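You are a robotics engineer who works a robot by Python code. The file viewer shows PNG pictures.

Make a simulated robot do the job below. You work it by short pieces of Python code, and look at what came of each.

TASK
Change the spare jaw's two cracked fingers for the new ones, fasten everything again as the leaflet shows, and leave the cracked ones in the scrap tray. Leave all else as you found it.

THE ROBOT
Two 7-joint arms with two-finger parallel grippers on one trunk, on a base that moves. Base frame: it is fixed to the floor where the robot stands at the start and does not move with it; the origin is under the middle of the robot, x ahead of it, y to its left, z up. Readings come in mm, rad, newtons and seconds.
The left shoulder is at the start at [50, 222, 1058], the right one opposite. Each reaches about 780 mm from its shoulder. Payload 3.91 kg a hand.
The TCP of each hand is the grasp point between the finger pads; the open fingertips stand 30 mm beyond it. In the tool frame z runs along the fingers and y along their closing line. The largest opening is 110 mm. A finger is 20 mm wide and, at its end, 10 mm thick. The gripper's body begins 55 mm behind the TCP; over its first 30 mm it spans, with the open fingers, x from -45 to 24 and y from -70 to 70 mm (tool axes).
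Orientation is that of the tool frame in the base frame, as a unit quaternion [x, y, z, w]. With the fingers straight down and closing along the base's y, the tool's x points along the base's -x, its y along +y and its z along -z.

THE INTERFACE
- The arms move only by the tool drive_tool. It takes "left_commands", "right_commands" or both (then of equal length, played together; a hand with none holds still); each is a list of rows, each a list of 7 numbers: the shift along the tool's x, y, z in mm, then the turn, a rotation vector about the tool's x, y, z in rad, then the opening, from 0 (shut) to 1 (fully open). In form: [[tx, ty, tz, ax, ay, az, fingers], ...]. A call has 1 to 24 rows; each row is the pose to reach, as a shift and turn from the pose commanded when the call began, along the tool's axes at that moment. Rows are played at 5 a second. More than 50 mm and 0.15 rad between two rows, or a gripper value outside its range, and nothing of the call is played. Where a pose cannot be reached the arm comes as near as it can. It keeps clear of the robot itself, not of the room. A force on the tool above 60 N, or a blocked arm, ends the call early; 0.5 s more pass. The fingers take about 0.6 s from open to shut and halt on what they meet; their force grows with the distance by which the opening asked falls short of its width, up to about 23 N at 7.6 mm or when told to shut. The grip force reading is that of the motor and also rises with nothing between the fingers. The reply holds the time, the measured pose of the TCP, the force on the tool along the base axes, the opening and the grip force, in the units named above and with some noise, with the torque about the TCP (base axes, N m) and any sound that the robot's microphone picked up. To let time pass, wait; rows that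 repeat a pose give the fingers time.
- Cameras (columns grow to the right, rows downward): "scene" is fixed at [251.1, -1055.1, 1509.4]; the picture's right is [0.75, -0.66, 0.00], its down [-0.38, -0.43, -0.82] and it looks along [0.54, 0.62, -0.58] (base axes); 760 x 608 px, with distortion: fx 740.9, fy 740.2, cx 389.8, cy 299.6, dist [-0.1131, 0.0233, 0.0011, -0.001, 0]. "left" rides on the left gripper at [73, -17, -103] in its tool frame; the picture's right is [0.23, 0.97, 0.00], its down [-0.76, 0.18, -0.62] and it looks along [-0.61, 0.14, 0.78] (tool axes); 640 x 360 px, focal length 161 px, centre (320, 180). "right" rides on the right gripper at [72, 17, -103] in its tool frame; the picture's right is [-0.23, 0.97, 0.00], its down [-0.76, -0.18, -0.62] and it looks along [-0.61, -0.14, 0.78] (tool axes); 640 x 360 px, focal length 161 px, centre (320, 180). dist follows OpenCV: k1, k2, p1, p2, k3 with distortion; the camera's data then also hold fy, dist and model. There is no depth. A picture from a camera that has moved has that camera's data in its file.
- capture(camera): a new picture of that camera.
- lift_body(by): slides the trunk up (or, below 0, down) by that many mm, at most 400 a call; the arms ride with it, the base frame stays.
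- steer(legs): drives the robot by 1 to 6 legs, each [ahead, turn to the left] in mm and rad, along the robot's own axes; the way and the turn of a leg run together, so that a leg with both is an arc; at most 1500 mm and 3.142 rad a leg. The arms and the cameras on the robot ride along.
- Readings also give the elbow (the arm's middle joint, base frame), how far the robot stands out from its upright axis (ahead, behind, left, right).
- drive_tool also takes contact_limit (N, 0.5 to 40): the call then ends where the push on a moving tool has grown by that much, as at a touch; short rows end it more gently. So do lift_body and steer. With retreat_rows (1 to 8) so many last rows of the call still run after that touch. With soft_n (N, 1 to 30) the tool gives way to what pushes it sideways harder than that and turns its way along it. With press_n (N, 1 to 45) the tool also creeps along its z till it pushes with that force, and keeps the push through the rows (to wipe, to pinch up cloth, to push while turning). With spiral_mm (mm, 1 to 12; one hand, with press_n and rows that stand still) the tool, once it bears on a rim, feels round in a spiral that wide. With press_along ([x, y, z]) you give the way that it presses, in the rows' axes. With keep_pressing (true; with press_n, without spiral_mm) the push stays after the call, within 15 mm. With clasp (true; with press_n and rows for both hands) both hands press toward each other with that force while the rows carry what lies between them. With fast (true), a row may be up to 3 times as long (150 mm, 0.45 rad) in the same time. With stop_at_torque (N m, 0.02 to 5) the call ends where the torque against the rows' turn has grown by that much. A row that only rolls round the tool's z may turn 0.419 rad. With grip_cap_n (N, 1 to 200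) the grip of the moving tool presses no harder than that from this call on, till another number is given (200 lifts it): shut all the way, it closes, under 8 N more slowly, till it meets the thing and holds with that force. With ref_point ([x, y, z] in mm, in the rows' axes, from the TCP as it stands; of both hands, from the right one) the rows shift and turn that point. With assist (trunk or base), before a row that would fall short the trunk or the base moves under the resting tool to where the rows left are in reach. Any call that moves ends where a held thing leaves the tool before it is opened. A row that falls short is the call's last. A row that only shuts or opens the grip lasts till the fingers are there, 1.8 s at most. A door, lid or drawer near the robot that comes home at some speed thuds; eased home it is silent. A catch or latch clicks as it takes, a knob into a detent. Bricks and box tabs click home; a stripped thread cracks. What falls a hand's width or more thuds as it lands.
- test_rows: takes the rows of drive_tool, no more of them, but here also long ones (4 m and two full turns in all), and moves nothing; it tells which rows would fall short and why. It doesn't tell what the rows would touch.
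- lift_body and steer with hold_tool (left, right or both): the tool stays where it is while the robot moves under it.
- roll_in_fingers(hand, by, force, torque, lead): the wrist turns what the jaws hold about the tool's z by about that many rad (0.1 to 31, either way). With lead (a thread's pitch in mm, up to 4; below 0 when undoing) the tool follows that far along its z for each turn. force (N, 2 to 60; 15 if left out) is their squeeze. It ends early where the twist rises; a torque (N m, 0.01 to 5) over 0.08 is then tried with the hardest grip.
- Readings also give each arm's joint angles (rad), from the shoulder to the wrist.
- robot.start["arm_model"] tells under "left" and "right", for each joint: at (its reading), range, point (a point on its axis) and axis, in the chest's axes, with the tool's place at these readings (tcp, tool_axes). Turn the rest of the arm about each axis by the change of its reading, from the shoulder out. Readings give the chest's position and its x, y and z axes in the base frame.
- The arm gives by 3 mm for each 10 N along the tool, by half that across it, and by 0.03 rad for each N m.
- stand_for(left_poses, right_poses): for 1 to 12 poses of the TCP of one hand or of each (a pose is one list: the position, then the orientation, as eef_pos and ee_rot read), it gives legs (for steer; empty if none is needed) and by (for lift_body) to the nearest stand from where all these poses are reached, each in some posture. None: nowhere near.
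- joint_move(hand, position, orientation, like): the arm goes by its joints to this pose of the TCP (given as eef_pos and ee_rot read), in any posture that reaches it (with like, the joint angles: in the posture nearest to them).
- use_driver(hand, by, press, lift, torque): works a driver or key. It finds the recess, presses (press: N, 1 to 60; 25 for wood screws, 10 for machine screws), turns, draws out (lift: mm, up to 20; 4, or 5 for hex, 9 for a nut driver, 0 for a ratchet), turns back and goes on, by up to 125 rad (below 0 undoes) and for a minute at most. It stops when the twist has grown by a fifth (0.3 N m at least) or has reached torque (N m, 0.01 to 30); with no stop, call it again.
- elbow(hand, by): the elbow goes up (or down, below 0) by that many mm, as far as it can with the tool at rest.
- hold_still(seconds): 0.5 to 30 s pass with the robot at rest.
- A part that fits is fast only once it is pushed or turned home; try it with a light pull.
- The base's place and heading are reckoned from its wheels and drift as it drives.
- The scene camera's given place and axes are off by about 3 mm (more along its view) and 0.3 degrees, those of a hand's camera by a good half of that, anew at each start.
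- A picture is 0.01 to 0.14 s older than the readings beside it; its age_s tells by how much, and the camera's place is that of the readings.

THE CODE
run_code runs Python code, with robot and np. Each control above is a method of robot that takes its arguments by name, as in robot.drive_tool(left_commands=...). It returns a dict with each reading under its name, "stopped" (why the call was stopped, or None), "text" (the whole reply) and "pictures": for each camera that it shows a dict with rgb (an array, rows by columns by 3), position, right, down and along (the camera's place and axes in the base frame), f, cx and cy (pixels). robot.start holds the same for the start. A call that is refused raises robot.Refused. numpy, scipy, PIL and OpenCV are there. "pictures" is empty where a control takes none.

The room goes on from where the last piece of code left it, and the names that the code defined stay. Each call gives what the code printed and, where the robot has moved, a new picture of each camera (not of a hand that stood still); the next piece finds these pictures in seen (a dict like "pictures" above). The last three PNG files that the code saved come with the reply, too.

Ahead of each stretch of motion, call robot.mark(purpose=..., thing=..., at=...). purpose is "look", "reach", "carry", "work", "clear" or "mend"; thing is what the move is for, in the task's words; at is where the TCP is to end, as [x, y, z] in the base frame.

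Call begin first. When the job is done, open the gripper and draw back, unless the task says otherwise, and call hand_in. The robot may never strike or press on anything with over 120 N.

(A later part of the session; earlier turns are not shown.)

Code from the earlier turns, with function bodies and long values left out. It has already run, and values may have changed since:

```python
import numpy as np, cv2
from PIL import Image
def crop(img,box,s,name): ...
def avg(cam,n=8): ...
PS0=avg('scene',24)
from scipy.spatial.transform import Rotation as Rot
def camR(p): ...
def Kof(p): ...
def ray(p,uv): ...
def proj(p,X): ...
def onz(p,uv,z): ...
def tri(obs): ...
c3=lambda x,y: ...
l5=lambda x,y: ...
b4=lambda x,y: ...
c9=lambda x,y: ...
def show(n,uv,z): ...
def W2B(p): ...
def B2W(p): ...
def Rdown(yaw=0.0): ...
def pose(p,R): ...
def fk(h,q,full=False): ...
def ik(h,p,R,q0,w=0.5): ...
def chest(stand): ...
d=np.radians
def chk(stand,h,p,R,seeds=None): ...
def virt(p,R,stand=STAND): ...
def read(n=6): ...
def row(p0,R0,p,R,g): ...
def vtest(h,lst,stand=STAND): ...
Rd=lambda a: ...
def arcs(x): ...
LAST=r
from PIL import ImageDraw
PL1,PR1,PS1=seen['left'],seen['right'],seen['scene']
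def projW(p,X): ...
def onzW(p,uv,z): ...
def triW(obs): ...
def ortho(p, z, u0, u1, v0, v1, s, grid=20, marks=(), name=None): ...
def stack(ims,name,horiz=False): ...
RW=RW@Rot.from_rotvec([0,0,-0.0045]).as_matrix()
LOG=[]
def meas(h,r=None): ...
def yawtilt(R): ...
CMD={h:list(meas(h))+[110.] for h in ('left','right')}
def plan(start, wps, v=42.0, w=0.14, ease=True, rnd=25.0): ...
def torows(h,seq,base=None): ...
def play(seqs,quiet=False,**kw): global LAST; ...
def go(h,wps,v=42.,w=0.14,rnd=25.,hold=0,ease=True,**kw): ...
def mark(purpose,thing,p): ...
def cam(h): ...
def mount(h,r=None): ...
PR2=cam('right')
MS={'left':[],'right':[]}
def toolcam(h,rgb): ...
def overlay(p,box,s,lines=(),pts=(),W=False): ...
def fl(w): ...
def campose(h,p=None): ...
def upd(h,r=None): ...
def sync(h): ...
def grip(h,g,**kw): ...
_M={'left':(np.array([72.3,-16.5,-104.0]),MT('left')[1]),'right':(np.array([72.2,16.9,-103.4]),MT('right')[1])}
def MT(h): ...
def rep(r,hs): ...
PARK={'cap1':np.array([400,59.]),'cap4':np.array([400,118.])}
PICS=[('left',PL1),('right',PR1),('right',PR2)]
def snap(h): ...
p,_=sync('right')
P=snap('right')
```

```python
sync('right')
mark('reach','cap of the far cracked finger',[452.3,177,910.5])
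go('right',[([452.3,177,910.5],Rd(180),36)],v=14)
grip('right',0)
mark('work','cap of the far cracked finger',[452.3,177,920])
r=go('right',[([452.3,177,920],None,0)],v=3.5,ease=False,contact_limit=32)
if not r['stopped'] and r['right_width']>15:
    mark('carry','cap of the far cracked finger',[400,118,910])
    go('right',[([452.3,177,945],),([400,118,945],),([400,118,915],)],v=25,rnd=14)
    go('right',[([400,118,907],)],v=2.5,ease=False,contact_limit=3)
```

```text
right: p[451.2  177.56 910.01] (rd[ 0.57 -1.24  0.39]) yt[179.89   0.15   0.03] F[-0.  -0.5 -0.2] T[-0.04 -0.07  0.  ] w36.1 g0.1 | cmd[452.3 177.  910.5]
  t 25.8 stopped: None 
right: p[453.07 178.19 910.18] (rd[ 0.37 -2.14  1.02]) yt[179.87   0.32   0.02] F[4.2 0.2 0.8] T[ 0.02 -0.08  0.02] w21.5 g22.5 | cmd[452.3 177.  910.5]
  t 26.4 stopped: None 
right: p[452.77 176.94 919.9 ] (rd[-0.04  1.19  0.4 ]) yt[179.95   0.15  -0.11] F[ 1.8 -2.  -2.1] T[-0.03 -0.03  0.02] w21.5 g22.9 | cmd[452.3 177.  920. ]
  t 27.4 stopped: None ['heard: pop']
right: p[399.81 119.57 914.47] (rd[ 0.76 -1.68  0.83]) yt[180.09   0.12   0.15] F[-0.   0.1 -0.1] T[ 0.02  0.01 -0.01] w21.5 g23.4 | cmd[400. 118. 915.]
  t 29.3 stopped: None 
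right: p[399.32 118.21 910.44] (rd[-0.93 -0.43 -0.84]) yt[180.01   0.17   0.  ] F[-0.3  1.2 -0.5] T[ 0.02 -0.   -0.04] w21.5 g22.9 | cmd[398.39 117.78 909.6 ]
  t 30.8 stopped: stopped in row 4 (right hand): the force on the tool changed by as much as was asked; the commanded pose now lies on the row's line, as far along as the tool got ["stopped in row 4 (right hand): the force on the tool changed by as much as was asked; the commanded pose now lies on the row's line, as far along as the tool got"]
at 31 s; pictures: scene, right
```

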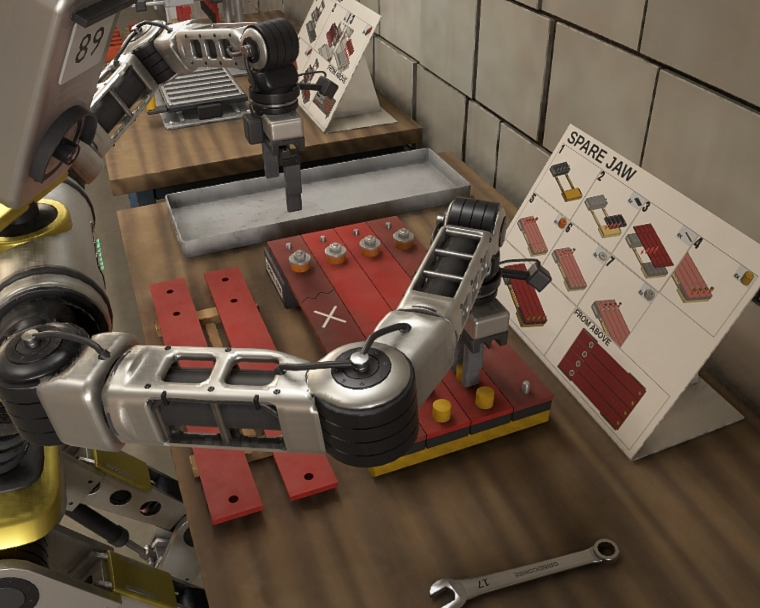

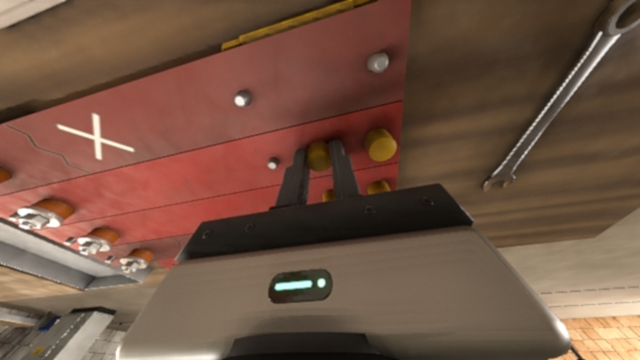

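```python
p,_=sync('right'); PARK['cap4']=np.array([399.3,118.3,910.]); PARK['cap1'][:]=[401,59.3,910]
P=snap('right')
tc=toolcam('right',None)
print([ (x,proj(tc,[x,0,22]).round(0)) for x in (70,80,90,95,100)])
stack([ortho(PICS[-2][1],828,600,700,-60,190,4,10),ortho(P,828,600,700,-60,190,4,10),ortho(PR2,828,600,700,-60,190,4,10),ortho(PS0,828,600,700,-60,190,4,10)],'a.png',True)
mark('clear','cap of the far cracked finger',[p[0],p[1],950])
grip('right',38,quiet=True)
mark('reach','spanner',[645,78,890])
go('right',[([p[0],p[1],955],),([590,85,955],),([645,78,890],Rd(173),42)],v=40,rnd=22)
P=snap('right')
ortho(P,828,600,700,-60,190,5,10,name='b.png');
```

```text
[(70, array([295.,  64.])), (80, array([289.,  44.])), (90, array([283.,  21.])), (95, array([280.,   8.])), (100, array([276.,  -5.]))]
right: p[646.39  77.46 887.18] (rd[ 1.59 -0.48  0.62]) yt[172.76  -0.42   0.09] F[-0.3 -0.3 -0.1] T[-0.01  0.01  0.01] w42.2 g0.0 | cmd[645.  78. 890.]
  t 33.8 stopped: None
at 34 s; pictures: scene, right, a.png, b.png
```

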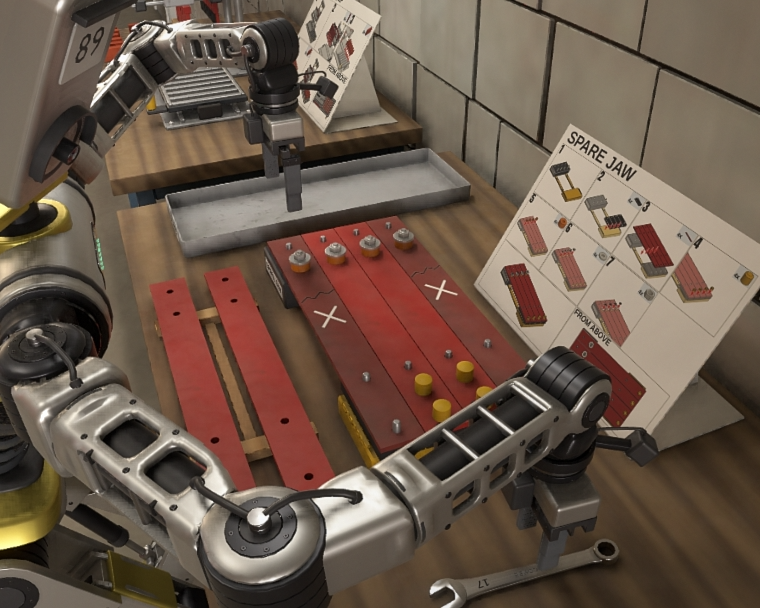

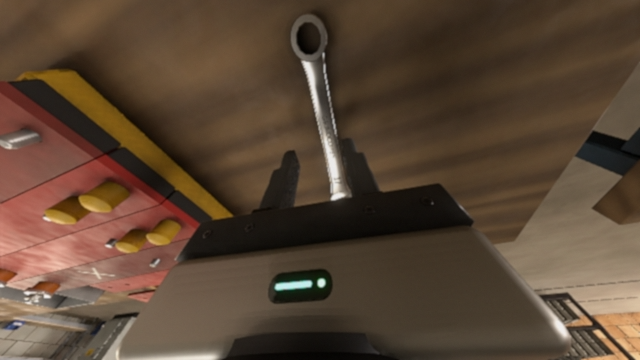

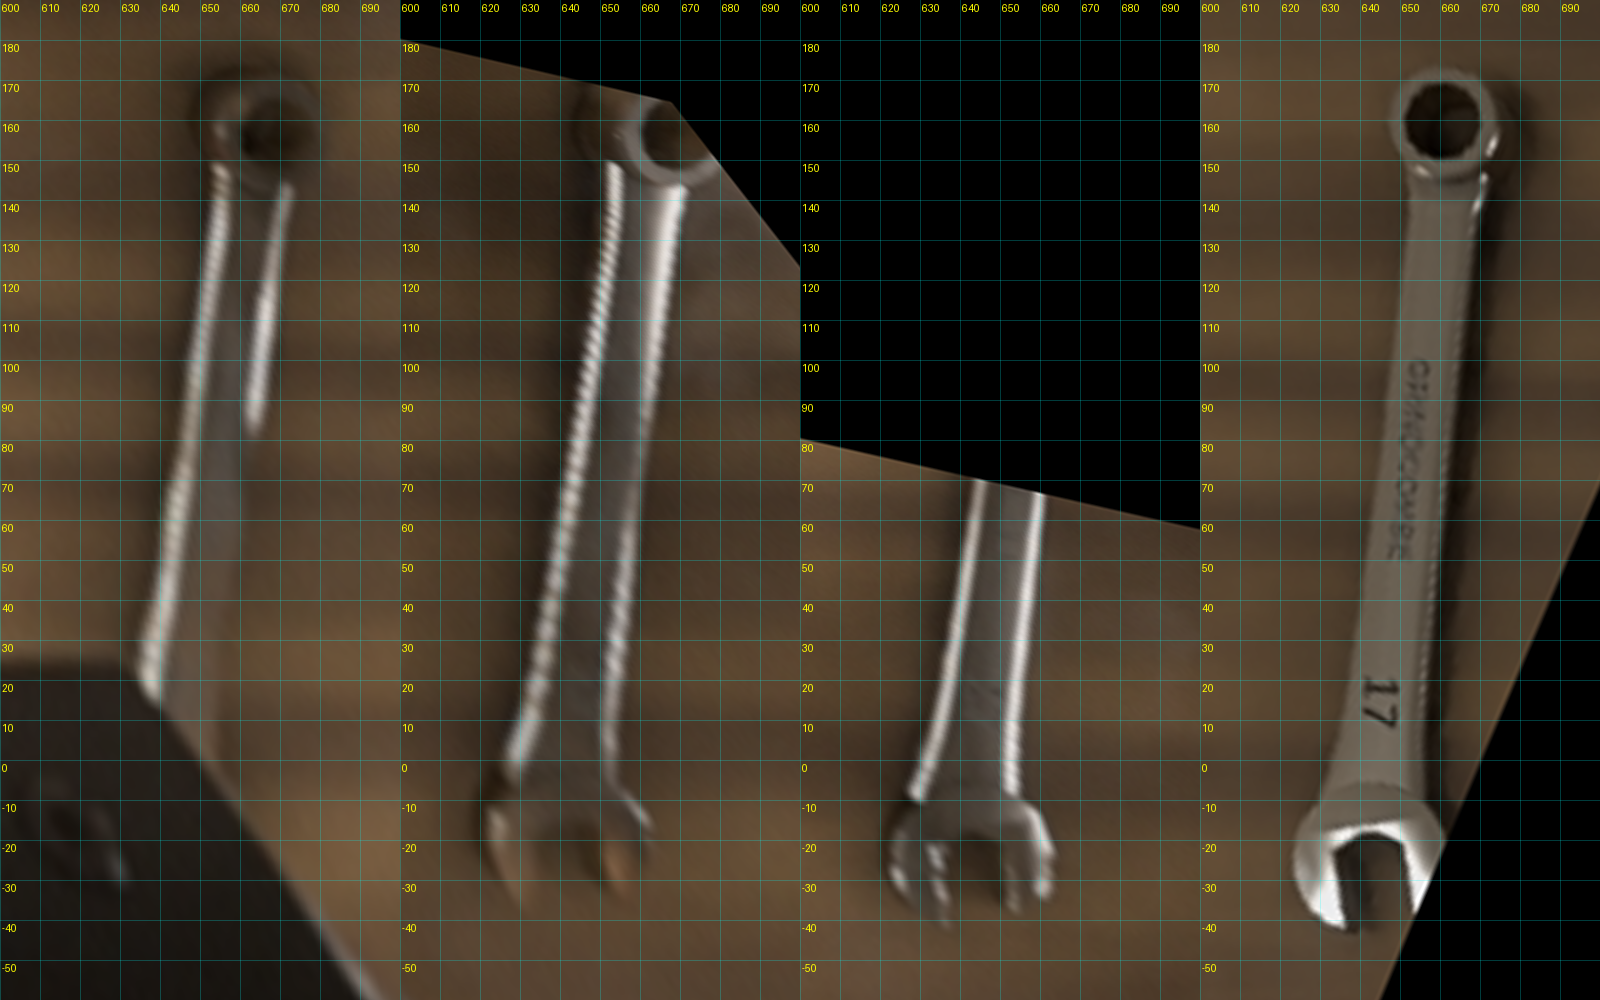

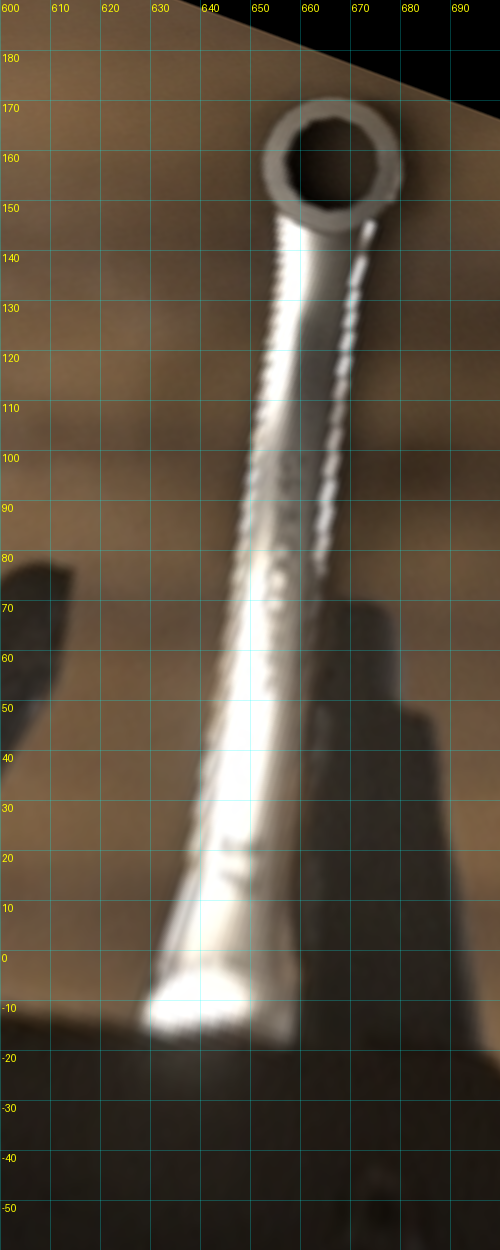

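```python
sync('right')
SP=np.array([655.1,78.1])
mark('reach','spanner',[*SP,851])
go('right',[([*SP,872],Rd(172),36),([*SP,856],)],v=14,rnd=6)
r=go('right',[([*SP,846],)],v=2.5,ease=False,contact_limit=3)
p,_=sync('right'); ZT=p[2]-30; print('table',ZT,meas('right')[0][2]-30)
```

```text
right: p[653.92  77.8  857.37] (rd[ 0.82 -0.2  -0.97]) yt[172.19   0.02  -0.15] F[0.6 0.1 0.2] T[-0.01  0.01  0.02] w36.2 g0.0 | cmd[655.1  78.1 856. ]
  t 35.1 stopped: None 
right: p[654.46  77.57 850.66] (rd[ 0.37 -0.26 -0.36]) yt[172.19   0.11  -0.17] F[-0.  -0.9  0. ] T[ 0.02  0.04 -0.01] w36.2 g0.0 | cmd[654.84  77.31 850.3 ]
  t 36.6 stopped: stopped in row 4 (right hand): the force on the tool changed by as much as was asked; the commanded pose now lies on the row's line, as far along as the tool got ["stopped in row 4 (right hand): the force on the tool changed by as much as was asked; the commanded pose now lies on the row's line, as far along as the tool got"]
table 820.6585449965215 820.3
at 37 s; pictures: scene, right
```

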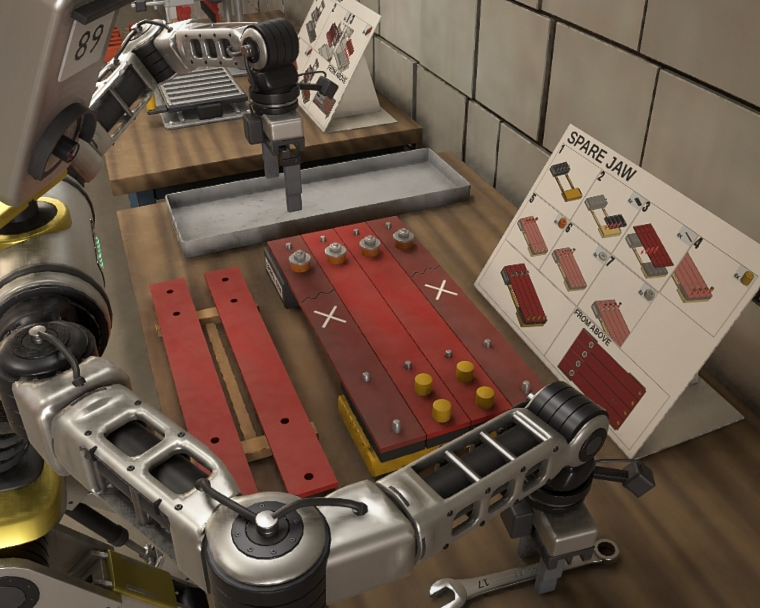

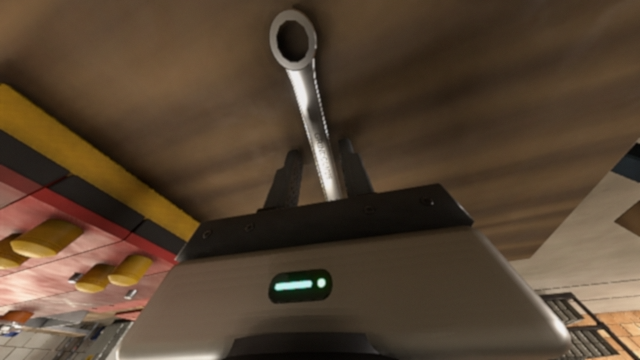

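```python
grip('right',0)
P=snap('right'); SPHOME=campose('right',P)
def orthoT(h,p,z,x0,x1,y0,y1,s,grid=5,marks=()):
    # flat view in the tool frame at depth z: x up, y to the right (as seen from above)
    tc=toolcam(h,p['rgb']); nx,ny=int((x1-x0)*s),int((y1-y0)*s)
    yy,xx=np.meshgrid(y0+(np.arange(ny)+.5)/s,x1-(np.arange(nx)+.5)/s)
    c=(np.stack([xx.ravel(),yy.ravel(),np.full(xx.size,z)],1)-tc['position'])@camR(tc)
    mx=c[:,0]/c[:,2]*161.2+319.5;my=c[:,1]/c[:,2]*161.2+179.5
    im=cv2.remap(p['rgb'],mx.reshape(nx,ny).astype(np.float32),my.reshape(nx,ny).astype(np.float32),cv2.INTER_CUBIC)
    raw=im.copy(); I=Image.fromarray(im); D=ImageDraw.Draw(I,'RGBA')
    if grid:
        for y in np.arange(np.ceil(y0/grid)*grid,y1,grid): D.line([((y-y0)*s,0),((y-y0)*s,nx)],fill=(0,255,255,50)); D.text(((y-y0)*s+2,2),f'{y:g}',fill=(255,255,0))
        for x in np.arange(np.ceil(x0/grid)*grid,x1,grid): D.line([(0,(x1-x)*s),(ny,(x1-x)*s)],fill=(0,255,255,50)); D.text((2,(x1-x)*s+2),f'{x:g}',fill=(255,255,0))
    for m in marks:
        a,b,rr=(m[1]-y0)*s,(x1-m[0])*s,m[2]*s; D.ellipse([a-rr,b-rr,a+rr,b+rr],outline=(0,255,0,255))
    return I,raw
def gam(I,g=0.6):
    I=I[0] if isinstance(I,tuple) else I
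    return Image.fromarray((255*(np.array(I)/255.)**g).astype(np.uint8))
gam(orthoT('right',P,20.5,60,100,-20,20,20)).save('a.png')
stack([ortho(PL1,905,40,90,-25,85,9,5),ortho(PL1,897,40,90,-25,85,9,5)],'b.png',True)
def circ(c,r,n=40): return [[c[0]+r*np.cos(a),c[1]+r*np.sin(a),c[2]] for a in np.linspace(0,2*np.pi,n)]
stack([overlay(PICS[-3][1],(0,190,170,290),9),overlay(PR1,(0,60,140,190),6)],'c.png')
```

```text
right: p[654.5   77.58 850.84] (rd[ 0.34 -0.27 -0.44]) yt[172.21   0.12  -0.16] F[-0.3 -0.7  0.5] T[0.   0.   0.03] w17.0 g23.1 | cmd[654.46  77.57 850.66]
  t 37.5 stopped: None
at 38 s; pictures: scene, right, a.png, b.png, c.png
```

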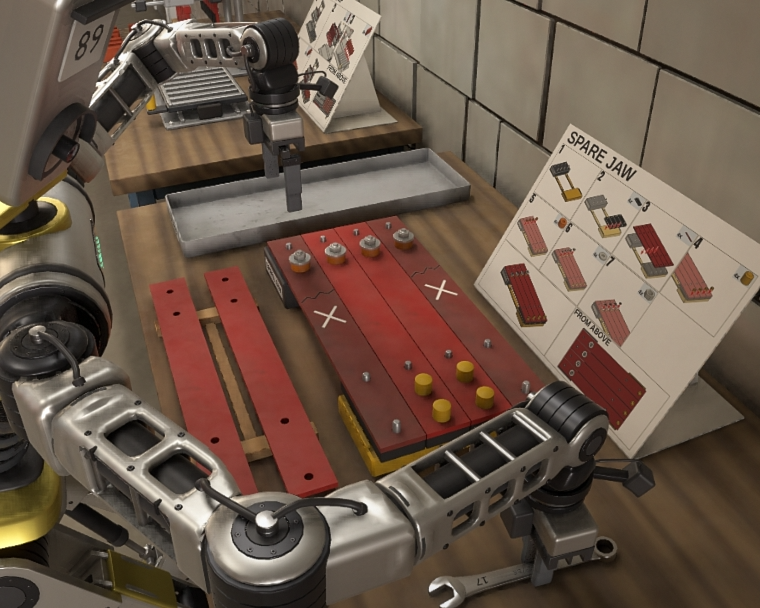

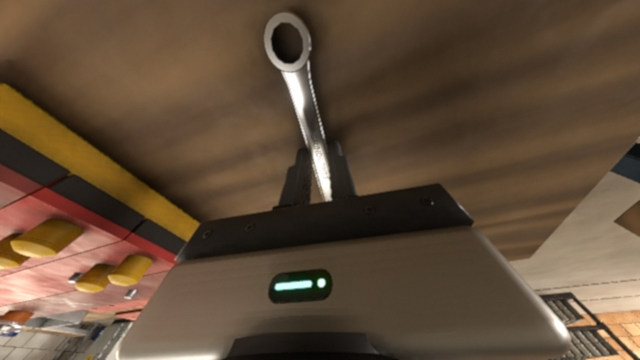

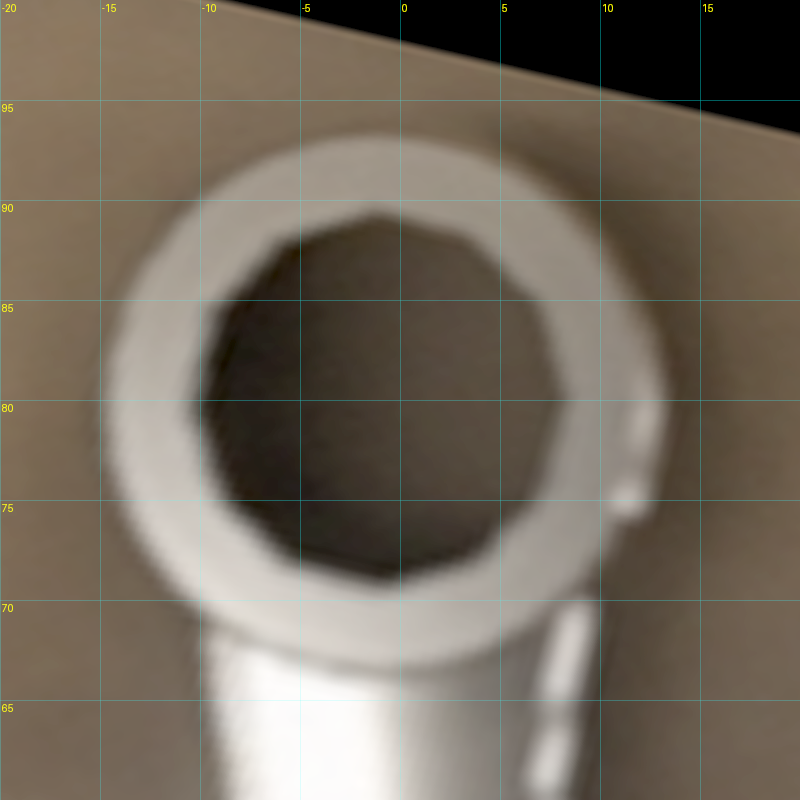

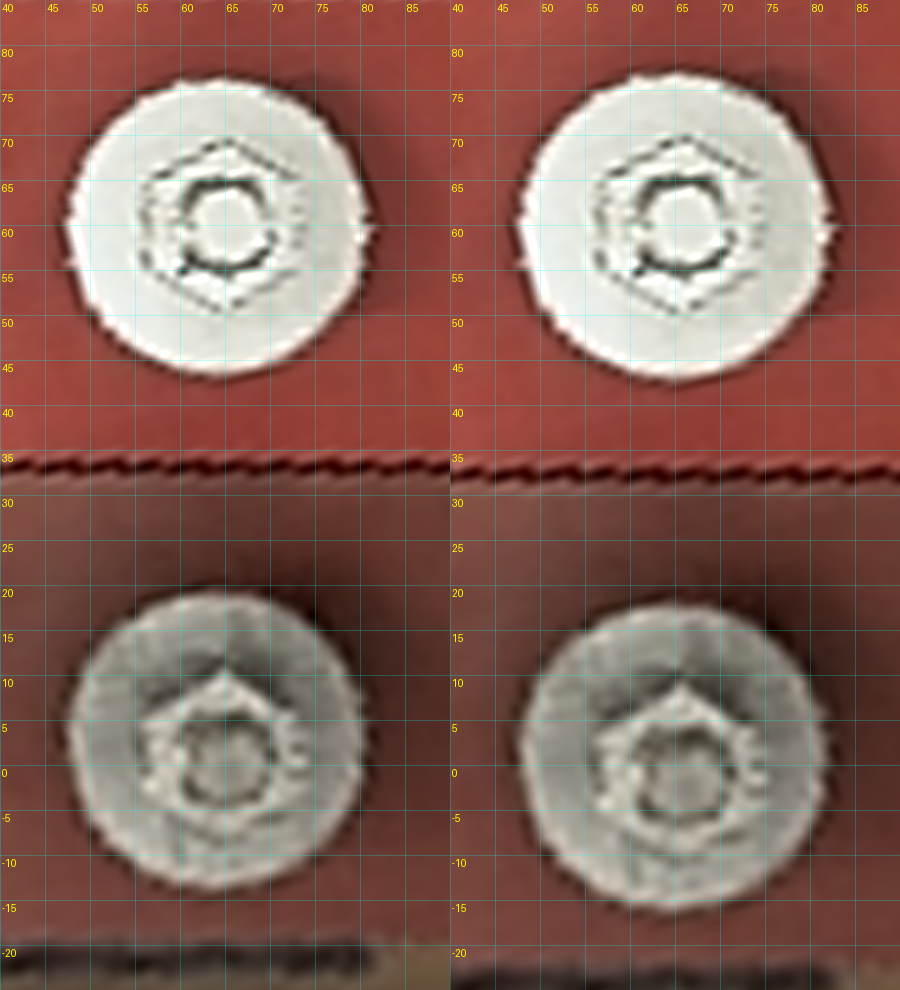

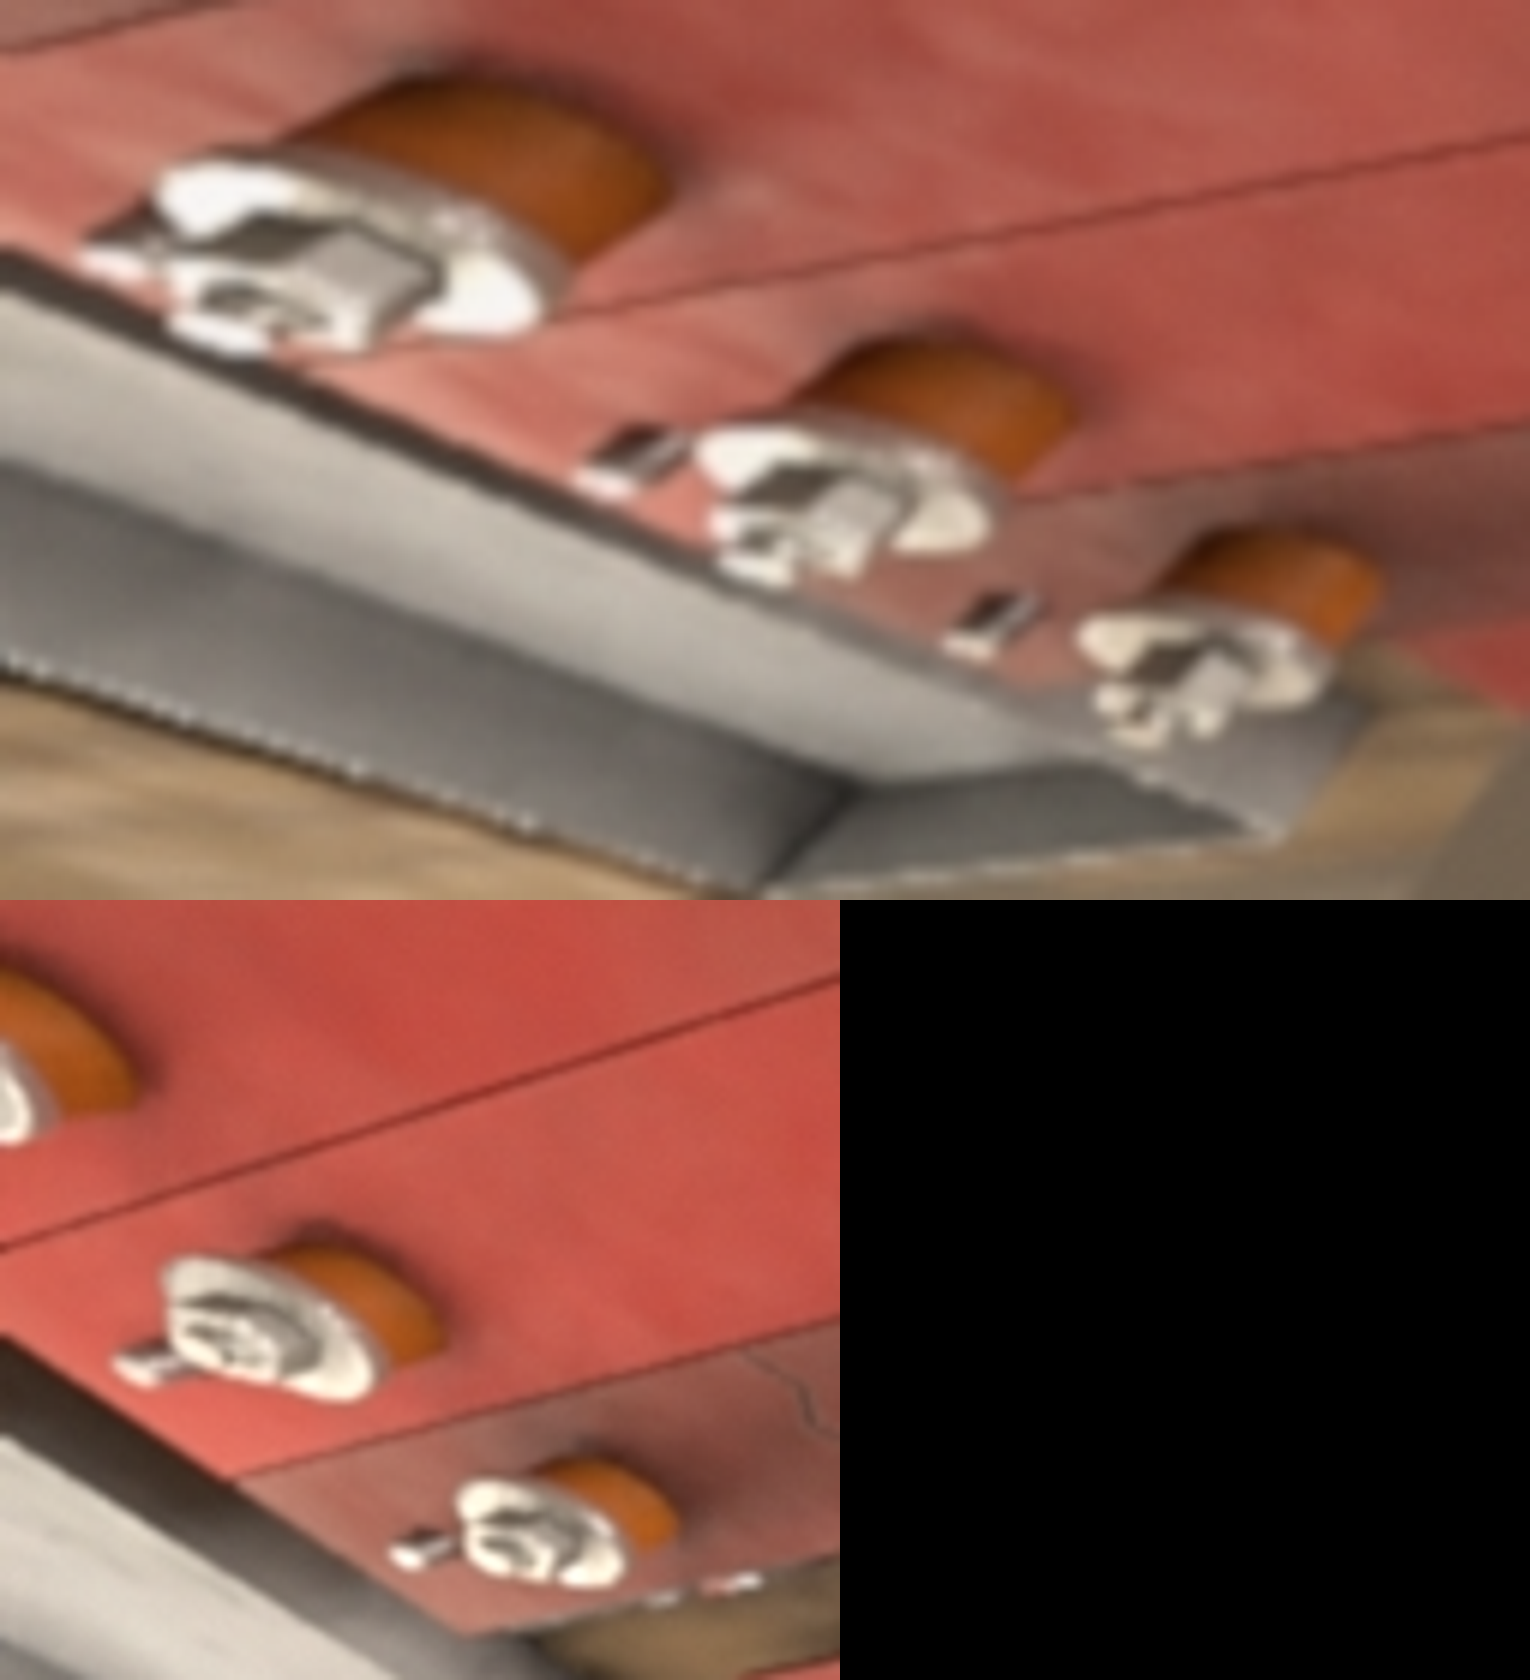

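```python
RING=np.array([80.1,-1.1,30.]); N1=np.array([65.,0.]); N4=np.array([65.,177.])
def rp(c,phi,zb):
    R=Rd(270-phi); return np.array([c[0],c[1],zb])-R@RING,R
def test(h,lst):
    return robot.test_rows(**{h+'_commands':torows(h,[(np.array(p,float),R,30) for p,R in lst])})['text']
print(B2W(LAST['chest position']))
print(test('right',[([560,40,960],Rd(190)),rp(N1,60,915),rp(N1,60,897),rp(N1,30,897),rp(N1,0,897),rp(N4,60,915),rp(N4,60,897),rp(N4,45,897),rp(N4,30,897),rp(N4,20,897),rp(N4,10,897),rp(N4,0,897)]))
sync('left')
pa,Ra=rp(N1,60,913)
sr=plan(CMD['right'],[([654.5,77.6,930],),([560,40,965],Rd(182)),([pa[0]+40,pa[1],965],Ra),(pa,Ra)],v=42,rnd=30)
sl=plan(CMD['left'],[([-110,10,985],Rd(180),45)],v=26)
mark('carry','spanner',pa)
play({'right':sr,'left':sl})
P=snap('right'); Q=snap('left')
stack([gam(orthoT('right',P,20.5,60,100,-20,20,16)),orthoT('right',P,36,60,100,-20,20,16)[0]],'a.png',True)
```

```text
[ 218.86 -392.88 1061.  ]
right hand would fall short: row 2, 3, 4, 5, 6, 7, 8, 9, 10, 11, 12 (row 2: the arm would meet the other arm; short by 46.0 mm and 0.035 rad; no clear posture reaches the last pose from here; it does with the base 100.0 mm ahead and 0.0 to the left; it does with the tool turned by [0.227, -0.471, 0.0] rad about the base axes; with assist the robot looks for a place from which the rows are in reach)
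right: p[102.88 -67.58 939.87] (rd[-0.21 -1.89  2.73]) yt[209.73  -0.04   0.17] F[ 0.8 -0.2 -0.6] T[ 0.03  0.03 -0.01] w17.0 g23.3 | cmd[106.   -68.82 943.  ]
left: p[-108.33    8.91  984.99] (rd[-0.29  0.72  1.21]) yt[179.77  -0.06   0.07] F[0.1 0.1 0. ] T[-0.03 -0.02 -0.02] w45.0 g0.0 | cmd[-110.   10.  985.]
  t 41.4 stopped: None
at 41 s; pictures: scene, right, left, a.png
```

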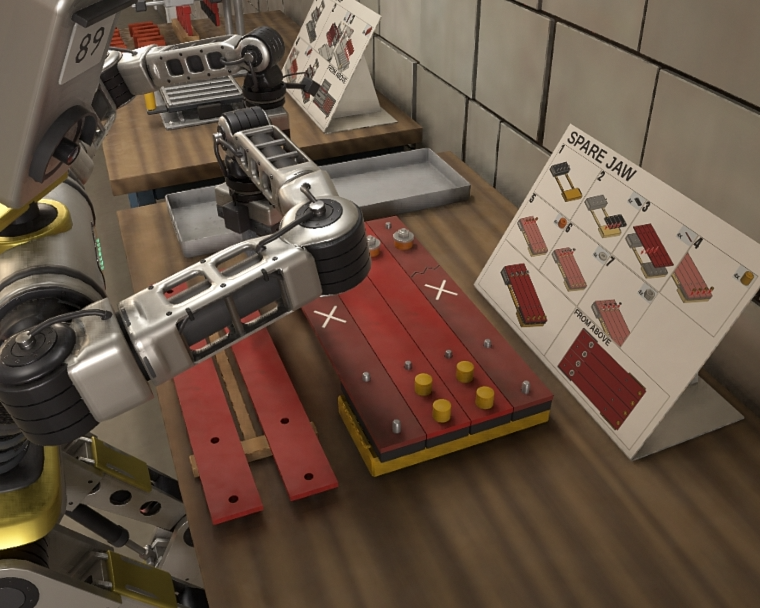

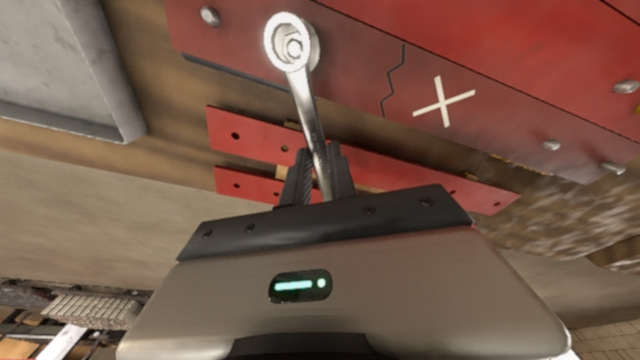

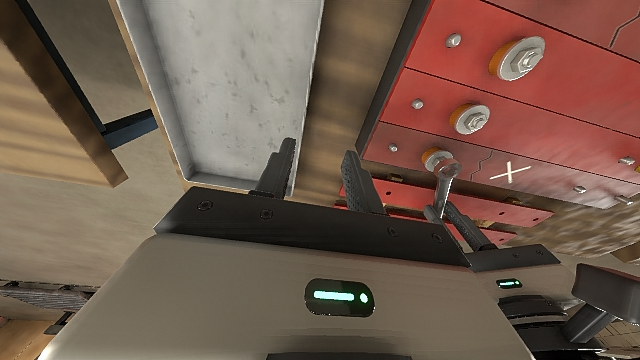

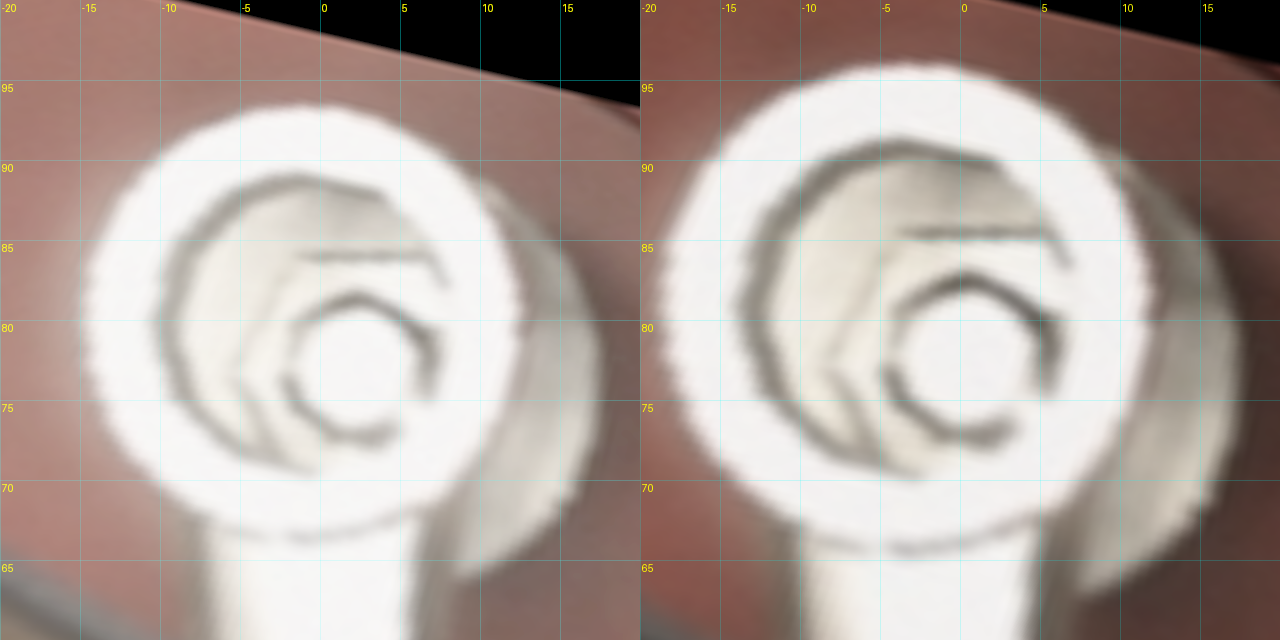

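```python
def step(h,dx=0,dy=0,dz=0,rz=0,about=None,g=None,v=6.,**kw):
    # relative move in the tool's axes; rz in degrees, anticlockwise seen from above
    p,R=CMD[h][0],CMD[h][1]; R2=Rot.from_rotvec([0,0,d(rz)]).as_matrix()@R; a=np.zeros(3) if about is None else np.array(about,float)
    p2=p+R@(a+np.array([dx,dy,dz]))-R2@a
    return go(h,[(p2,R2,g)],v=v,ease=False,**kw)
CMD['right'][0]=(campose('right')[0]+meas('right')[0])/2
mark('work','nut of the near cracked finger',rp(N1,60,897)[0])
step('right',-2.7,1.9,4)
P=snap('right'); Q=snap('left')
stack([orthoT('right',P,20.5,60,100,-20,20,16,marks=[(80.1,-1.1,9.8)])[0],orthoT('right',P,32,60,100,-20,20,16,marks=[(80.1,-1.1,5),(80.1,-1.1,8.5)])[0]],'a.png',True)
overlay(Q,(405,130,485,200),12,[circ([65,0,896.5],16.5),circ([65,0,905],8.5),circ([65,59,896.5],16.5),circ([65,59,905],8.5)],W=True).save('b.png')
overlay(Q,(440,20,570,145),8,[circ([65,118,896.5],16.5),circ([65,118,905],8.5),circ([65,118,877.5],14),circ([65,59,896.5],16.5),circ([65,59,905],8.5)],W=True).save('c.png')
```

```text
right: p[106.9  -69.44 937.96] (rd[ 1.12  0.1  -0.66]) yt[209.75  -0.03   0.26] F[-0.2  0.3 -0.8] T[0.01 0.01 0.04] w17.0 g22.7 | cmd[105.77 -69.91 937.24]
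  t 42.0 stopped: None
at 42 s; pictures: scene, right, a.png, b.png, c.png
```

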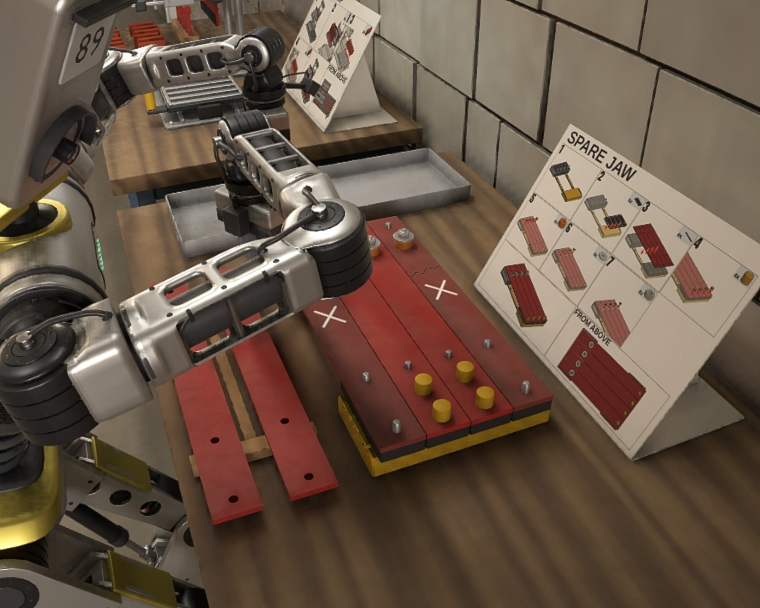

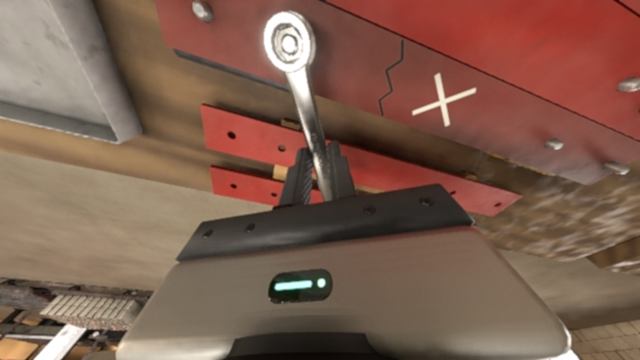

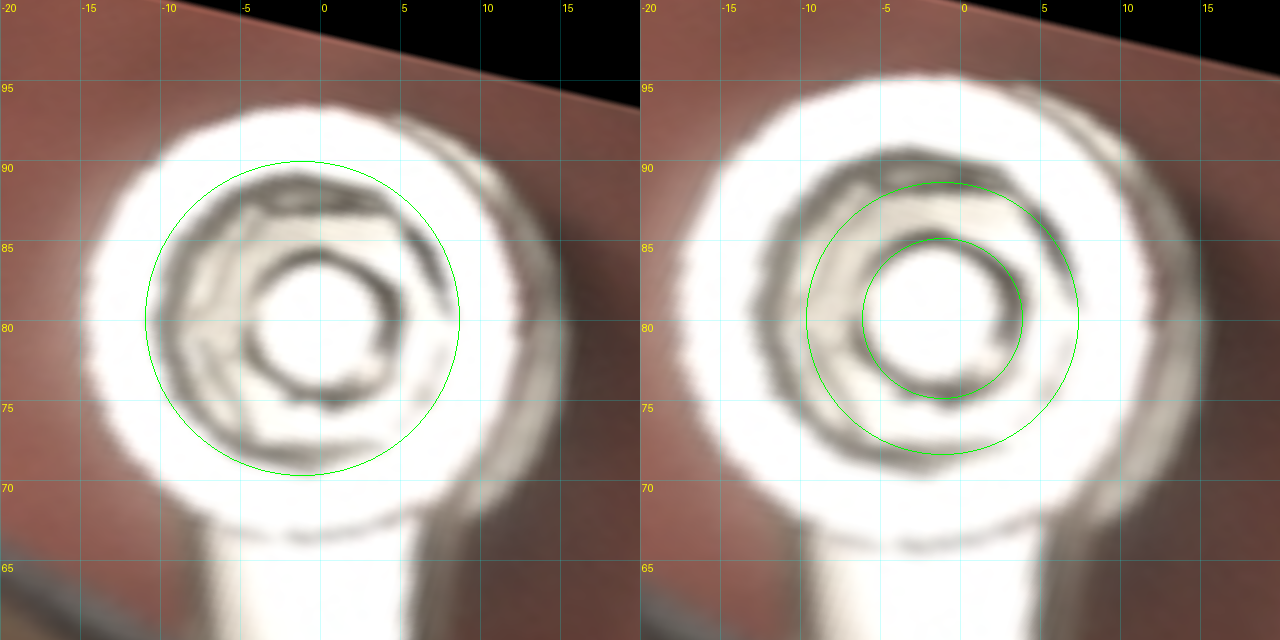

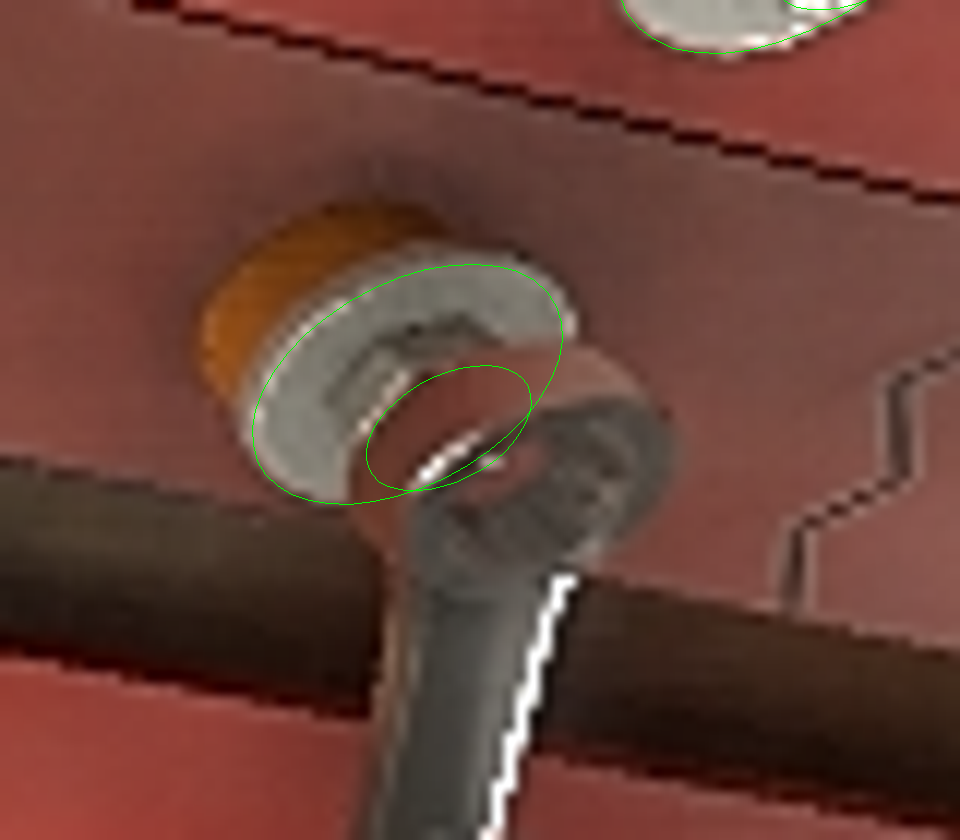

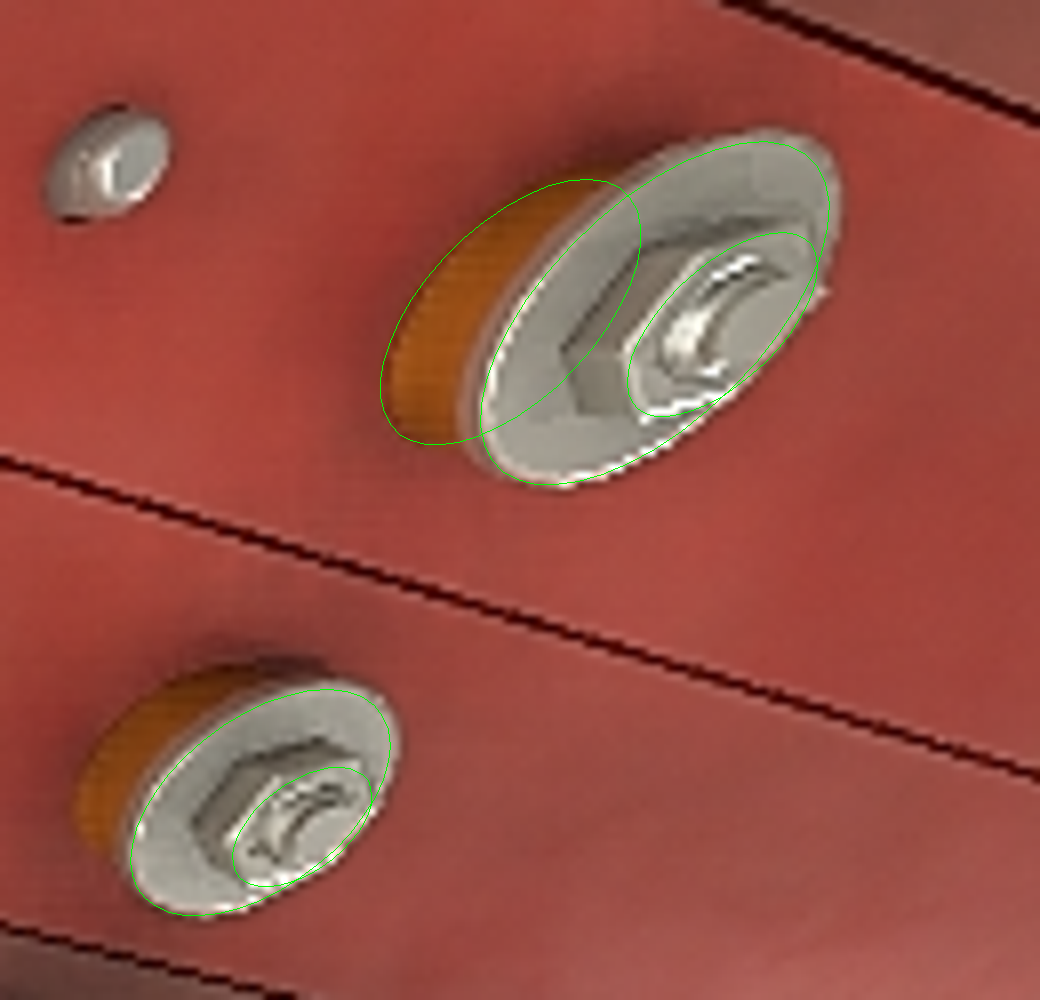

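```python
def play(seqs,quiet=False,**kw):
    global LAST
    n=max(len(s) for s in seqs.values())
    seqs={h:list(s)+[s[-1]]*(n-len(s)) for h,s in seqs.items()}
    for i in range(0,n,24):
        part={h:s[i:i+24] for h,s in seqs.items()}
        r=robot.drive_tool(**{h+'_commands':torows(h,s) for h,s in part.items()},**kw); LAST=r
        for h,s in part.items():
            if r['stopped'] or 'press_n' in kw or 'soft_n' in kw:
                p,R=meas(h,r); pc,Rc=campose(h); p=(p+pc)/2
                still=Rot.from_matrix(s[-1][1].T@CMD[h][1]).magnitude()<1e-3
                if r['stopped'] and still and 'press_n' not in kw and 'soft_n' not in kw and 'retreat_rows' not in kw:
                    Ps=np.array([CMD[h][0]]+[x[0] for x in s]); D=np.concatenate([np.linspace(a,b,60) for a,b in zip(Ps[:-1],Ps[1:])])
                    p=D[np.argmin(np.linalg.norm(D-p,axis=1))]
                CMD[h]=[p,s[-1][1] if still and 'soft_n' not in kw else Rc,s[-1][2]]
            else: CMD[h]=[np.array(s[-1][0]),s[-1][1],s[-1][2]]
        LOG.append(r)
        if r['stopped']: break
    if not quiet: rep(r,list(seqs))
    return r
def rep(r,hs):
    for h in hs:
        p,R=meas(h,r); pc,Rc=campose(h)
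        print(f"{h}: p{(pc+p)/2} yt{yawtilt(Rc)} F{(RW.T@np.array(r[h+'_force'])).round(1)} T{RW.T@np.array(r[h+'_ft_torque'])} w{r[h+'_width']} g{r[h+'_gripper_force']} | cmd{CMD[h][0]}")
    std=('time','left_','right_','trunk travel','robot x','stands out','chest ','left joints allow','right joints allow','stopped in')
    extra=[l for l in r['text'].split('\n') if not l.startswith(std)]
    print('  t',r.get('time'),'STOP: '+r['stopped'][:150] if r['stopped'] else '',extra if extra else '')
step('right',0.1,-0.1,10.3,v=2,contact_limit=2)
P=snap('right'); Q=snap('left')
stack([orthoT('right',P,20.5,60,100,-20,20,16,marks=[(80.1,-1.1,9.8)])[0],overlay(Q,(415,135,475,190),11,[circ([65,0,896.5],17)],W=True)],'a.png',True)
```

```text
right: p[107.08 -68.39 928.01] yt[209.72  -0.1    0.43] F[ 0.6  0.1 -0.1] T[ 0.13  0.05 -0.02] w17.0 g23.0 | cmd[105.64 -69.88 926.94]
  t 43.7
at 44 s; pictures: scene, right, a.png
```

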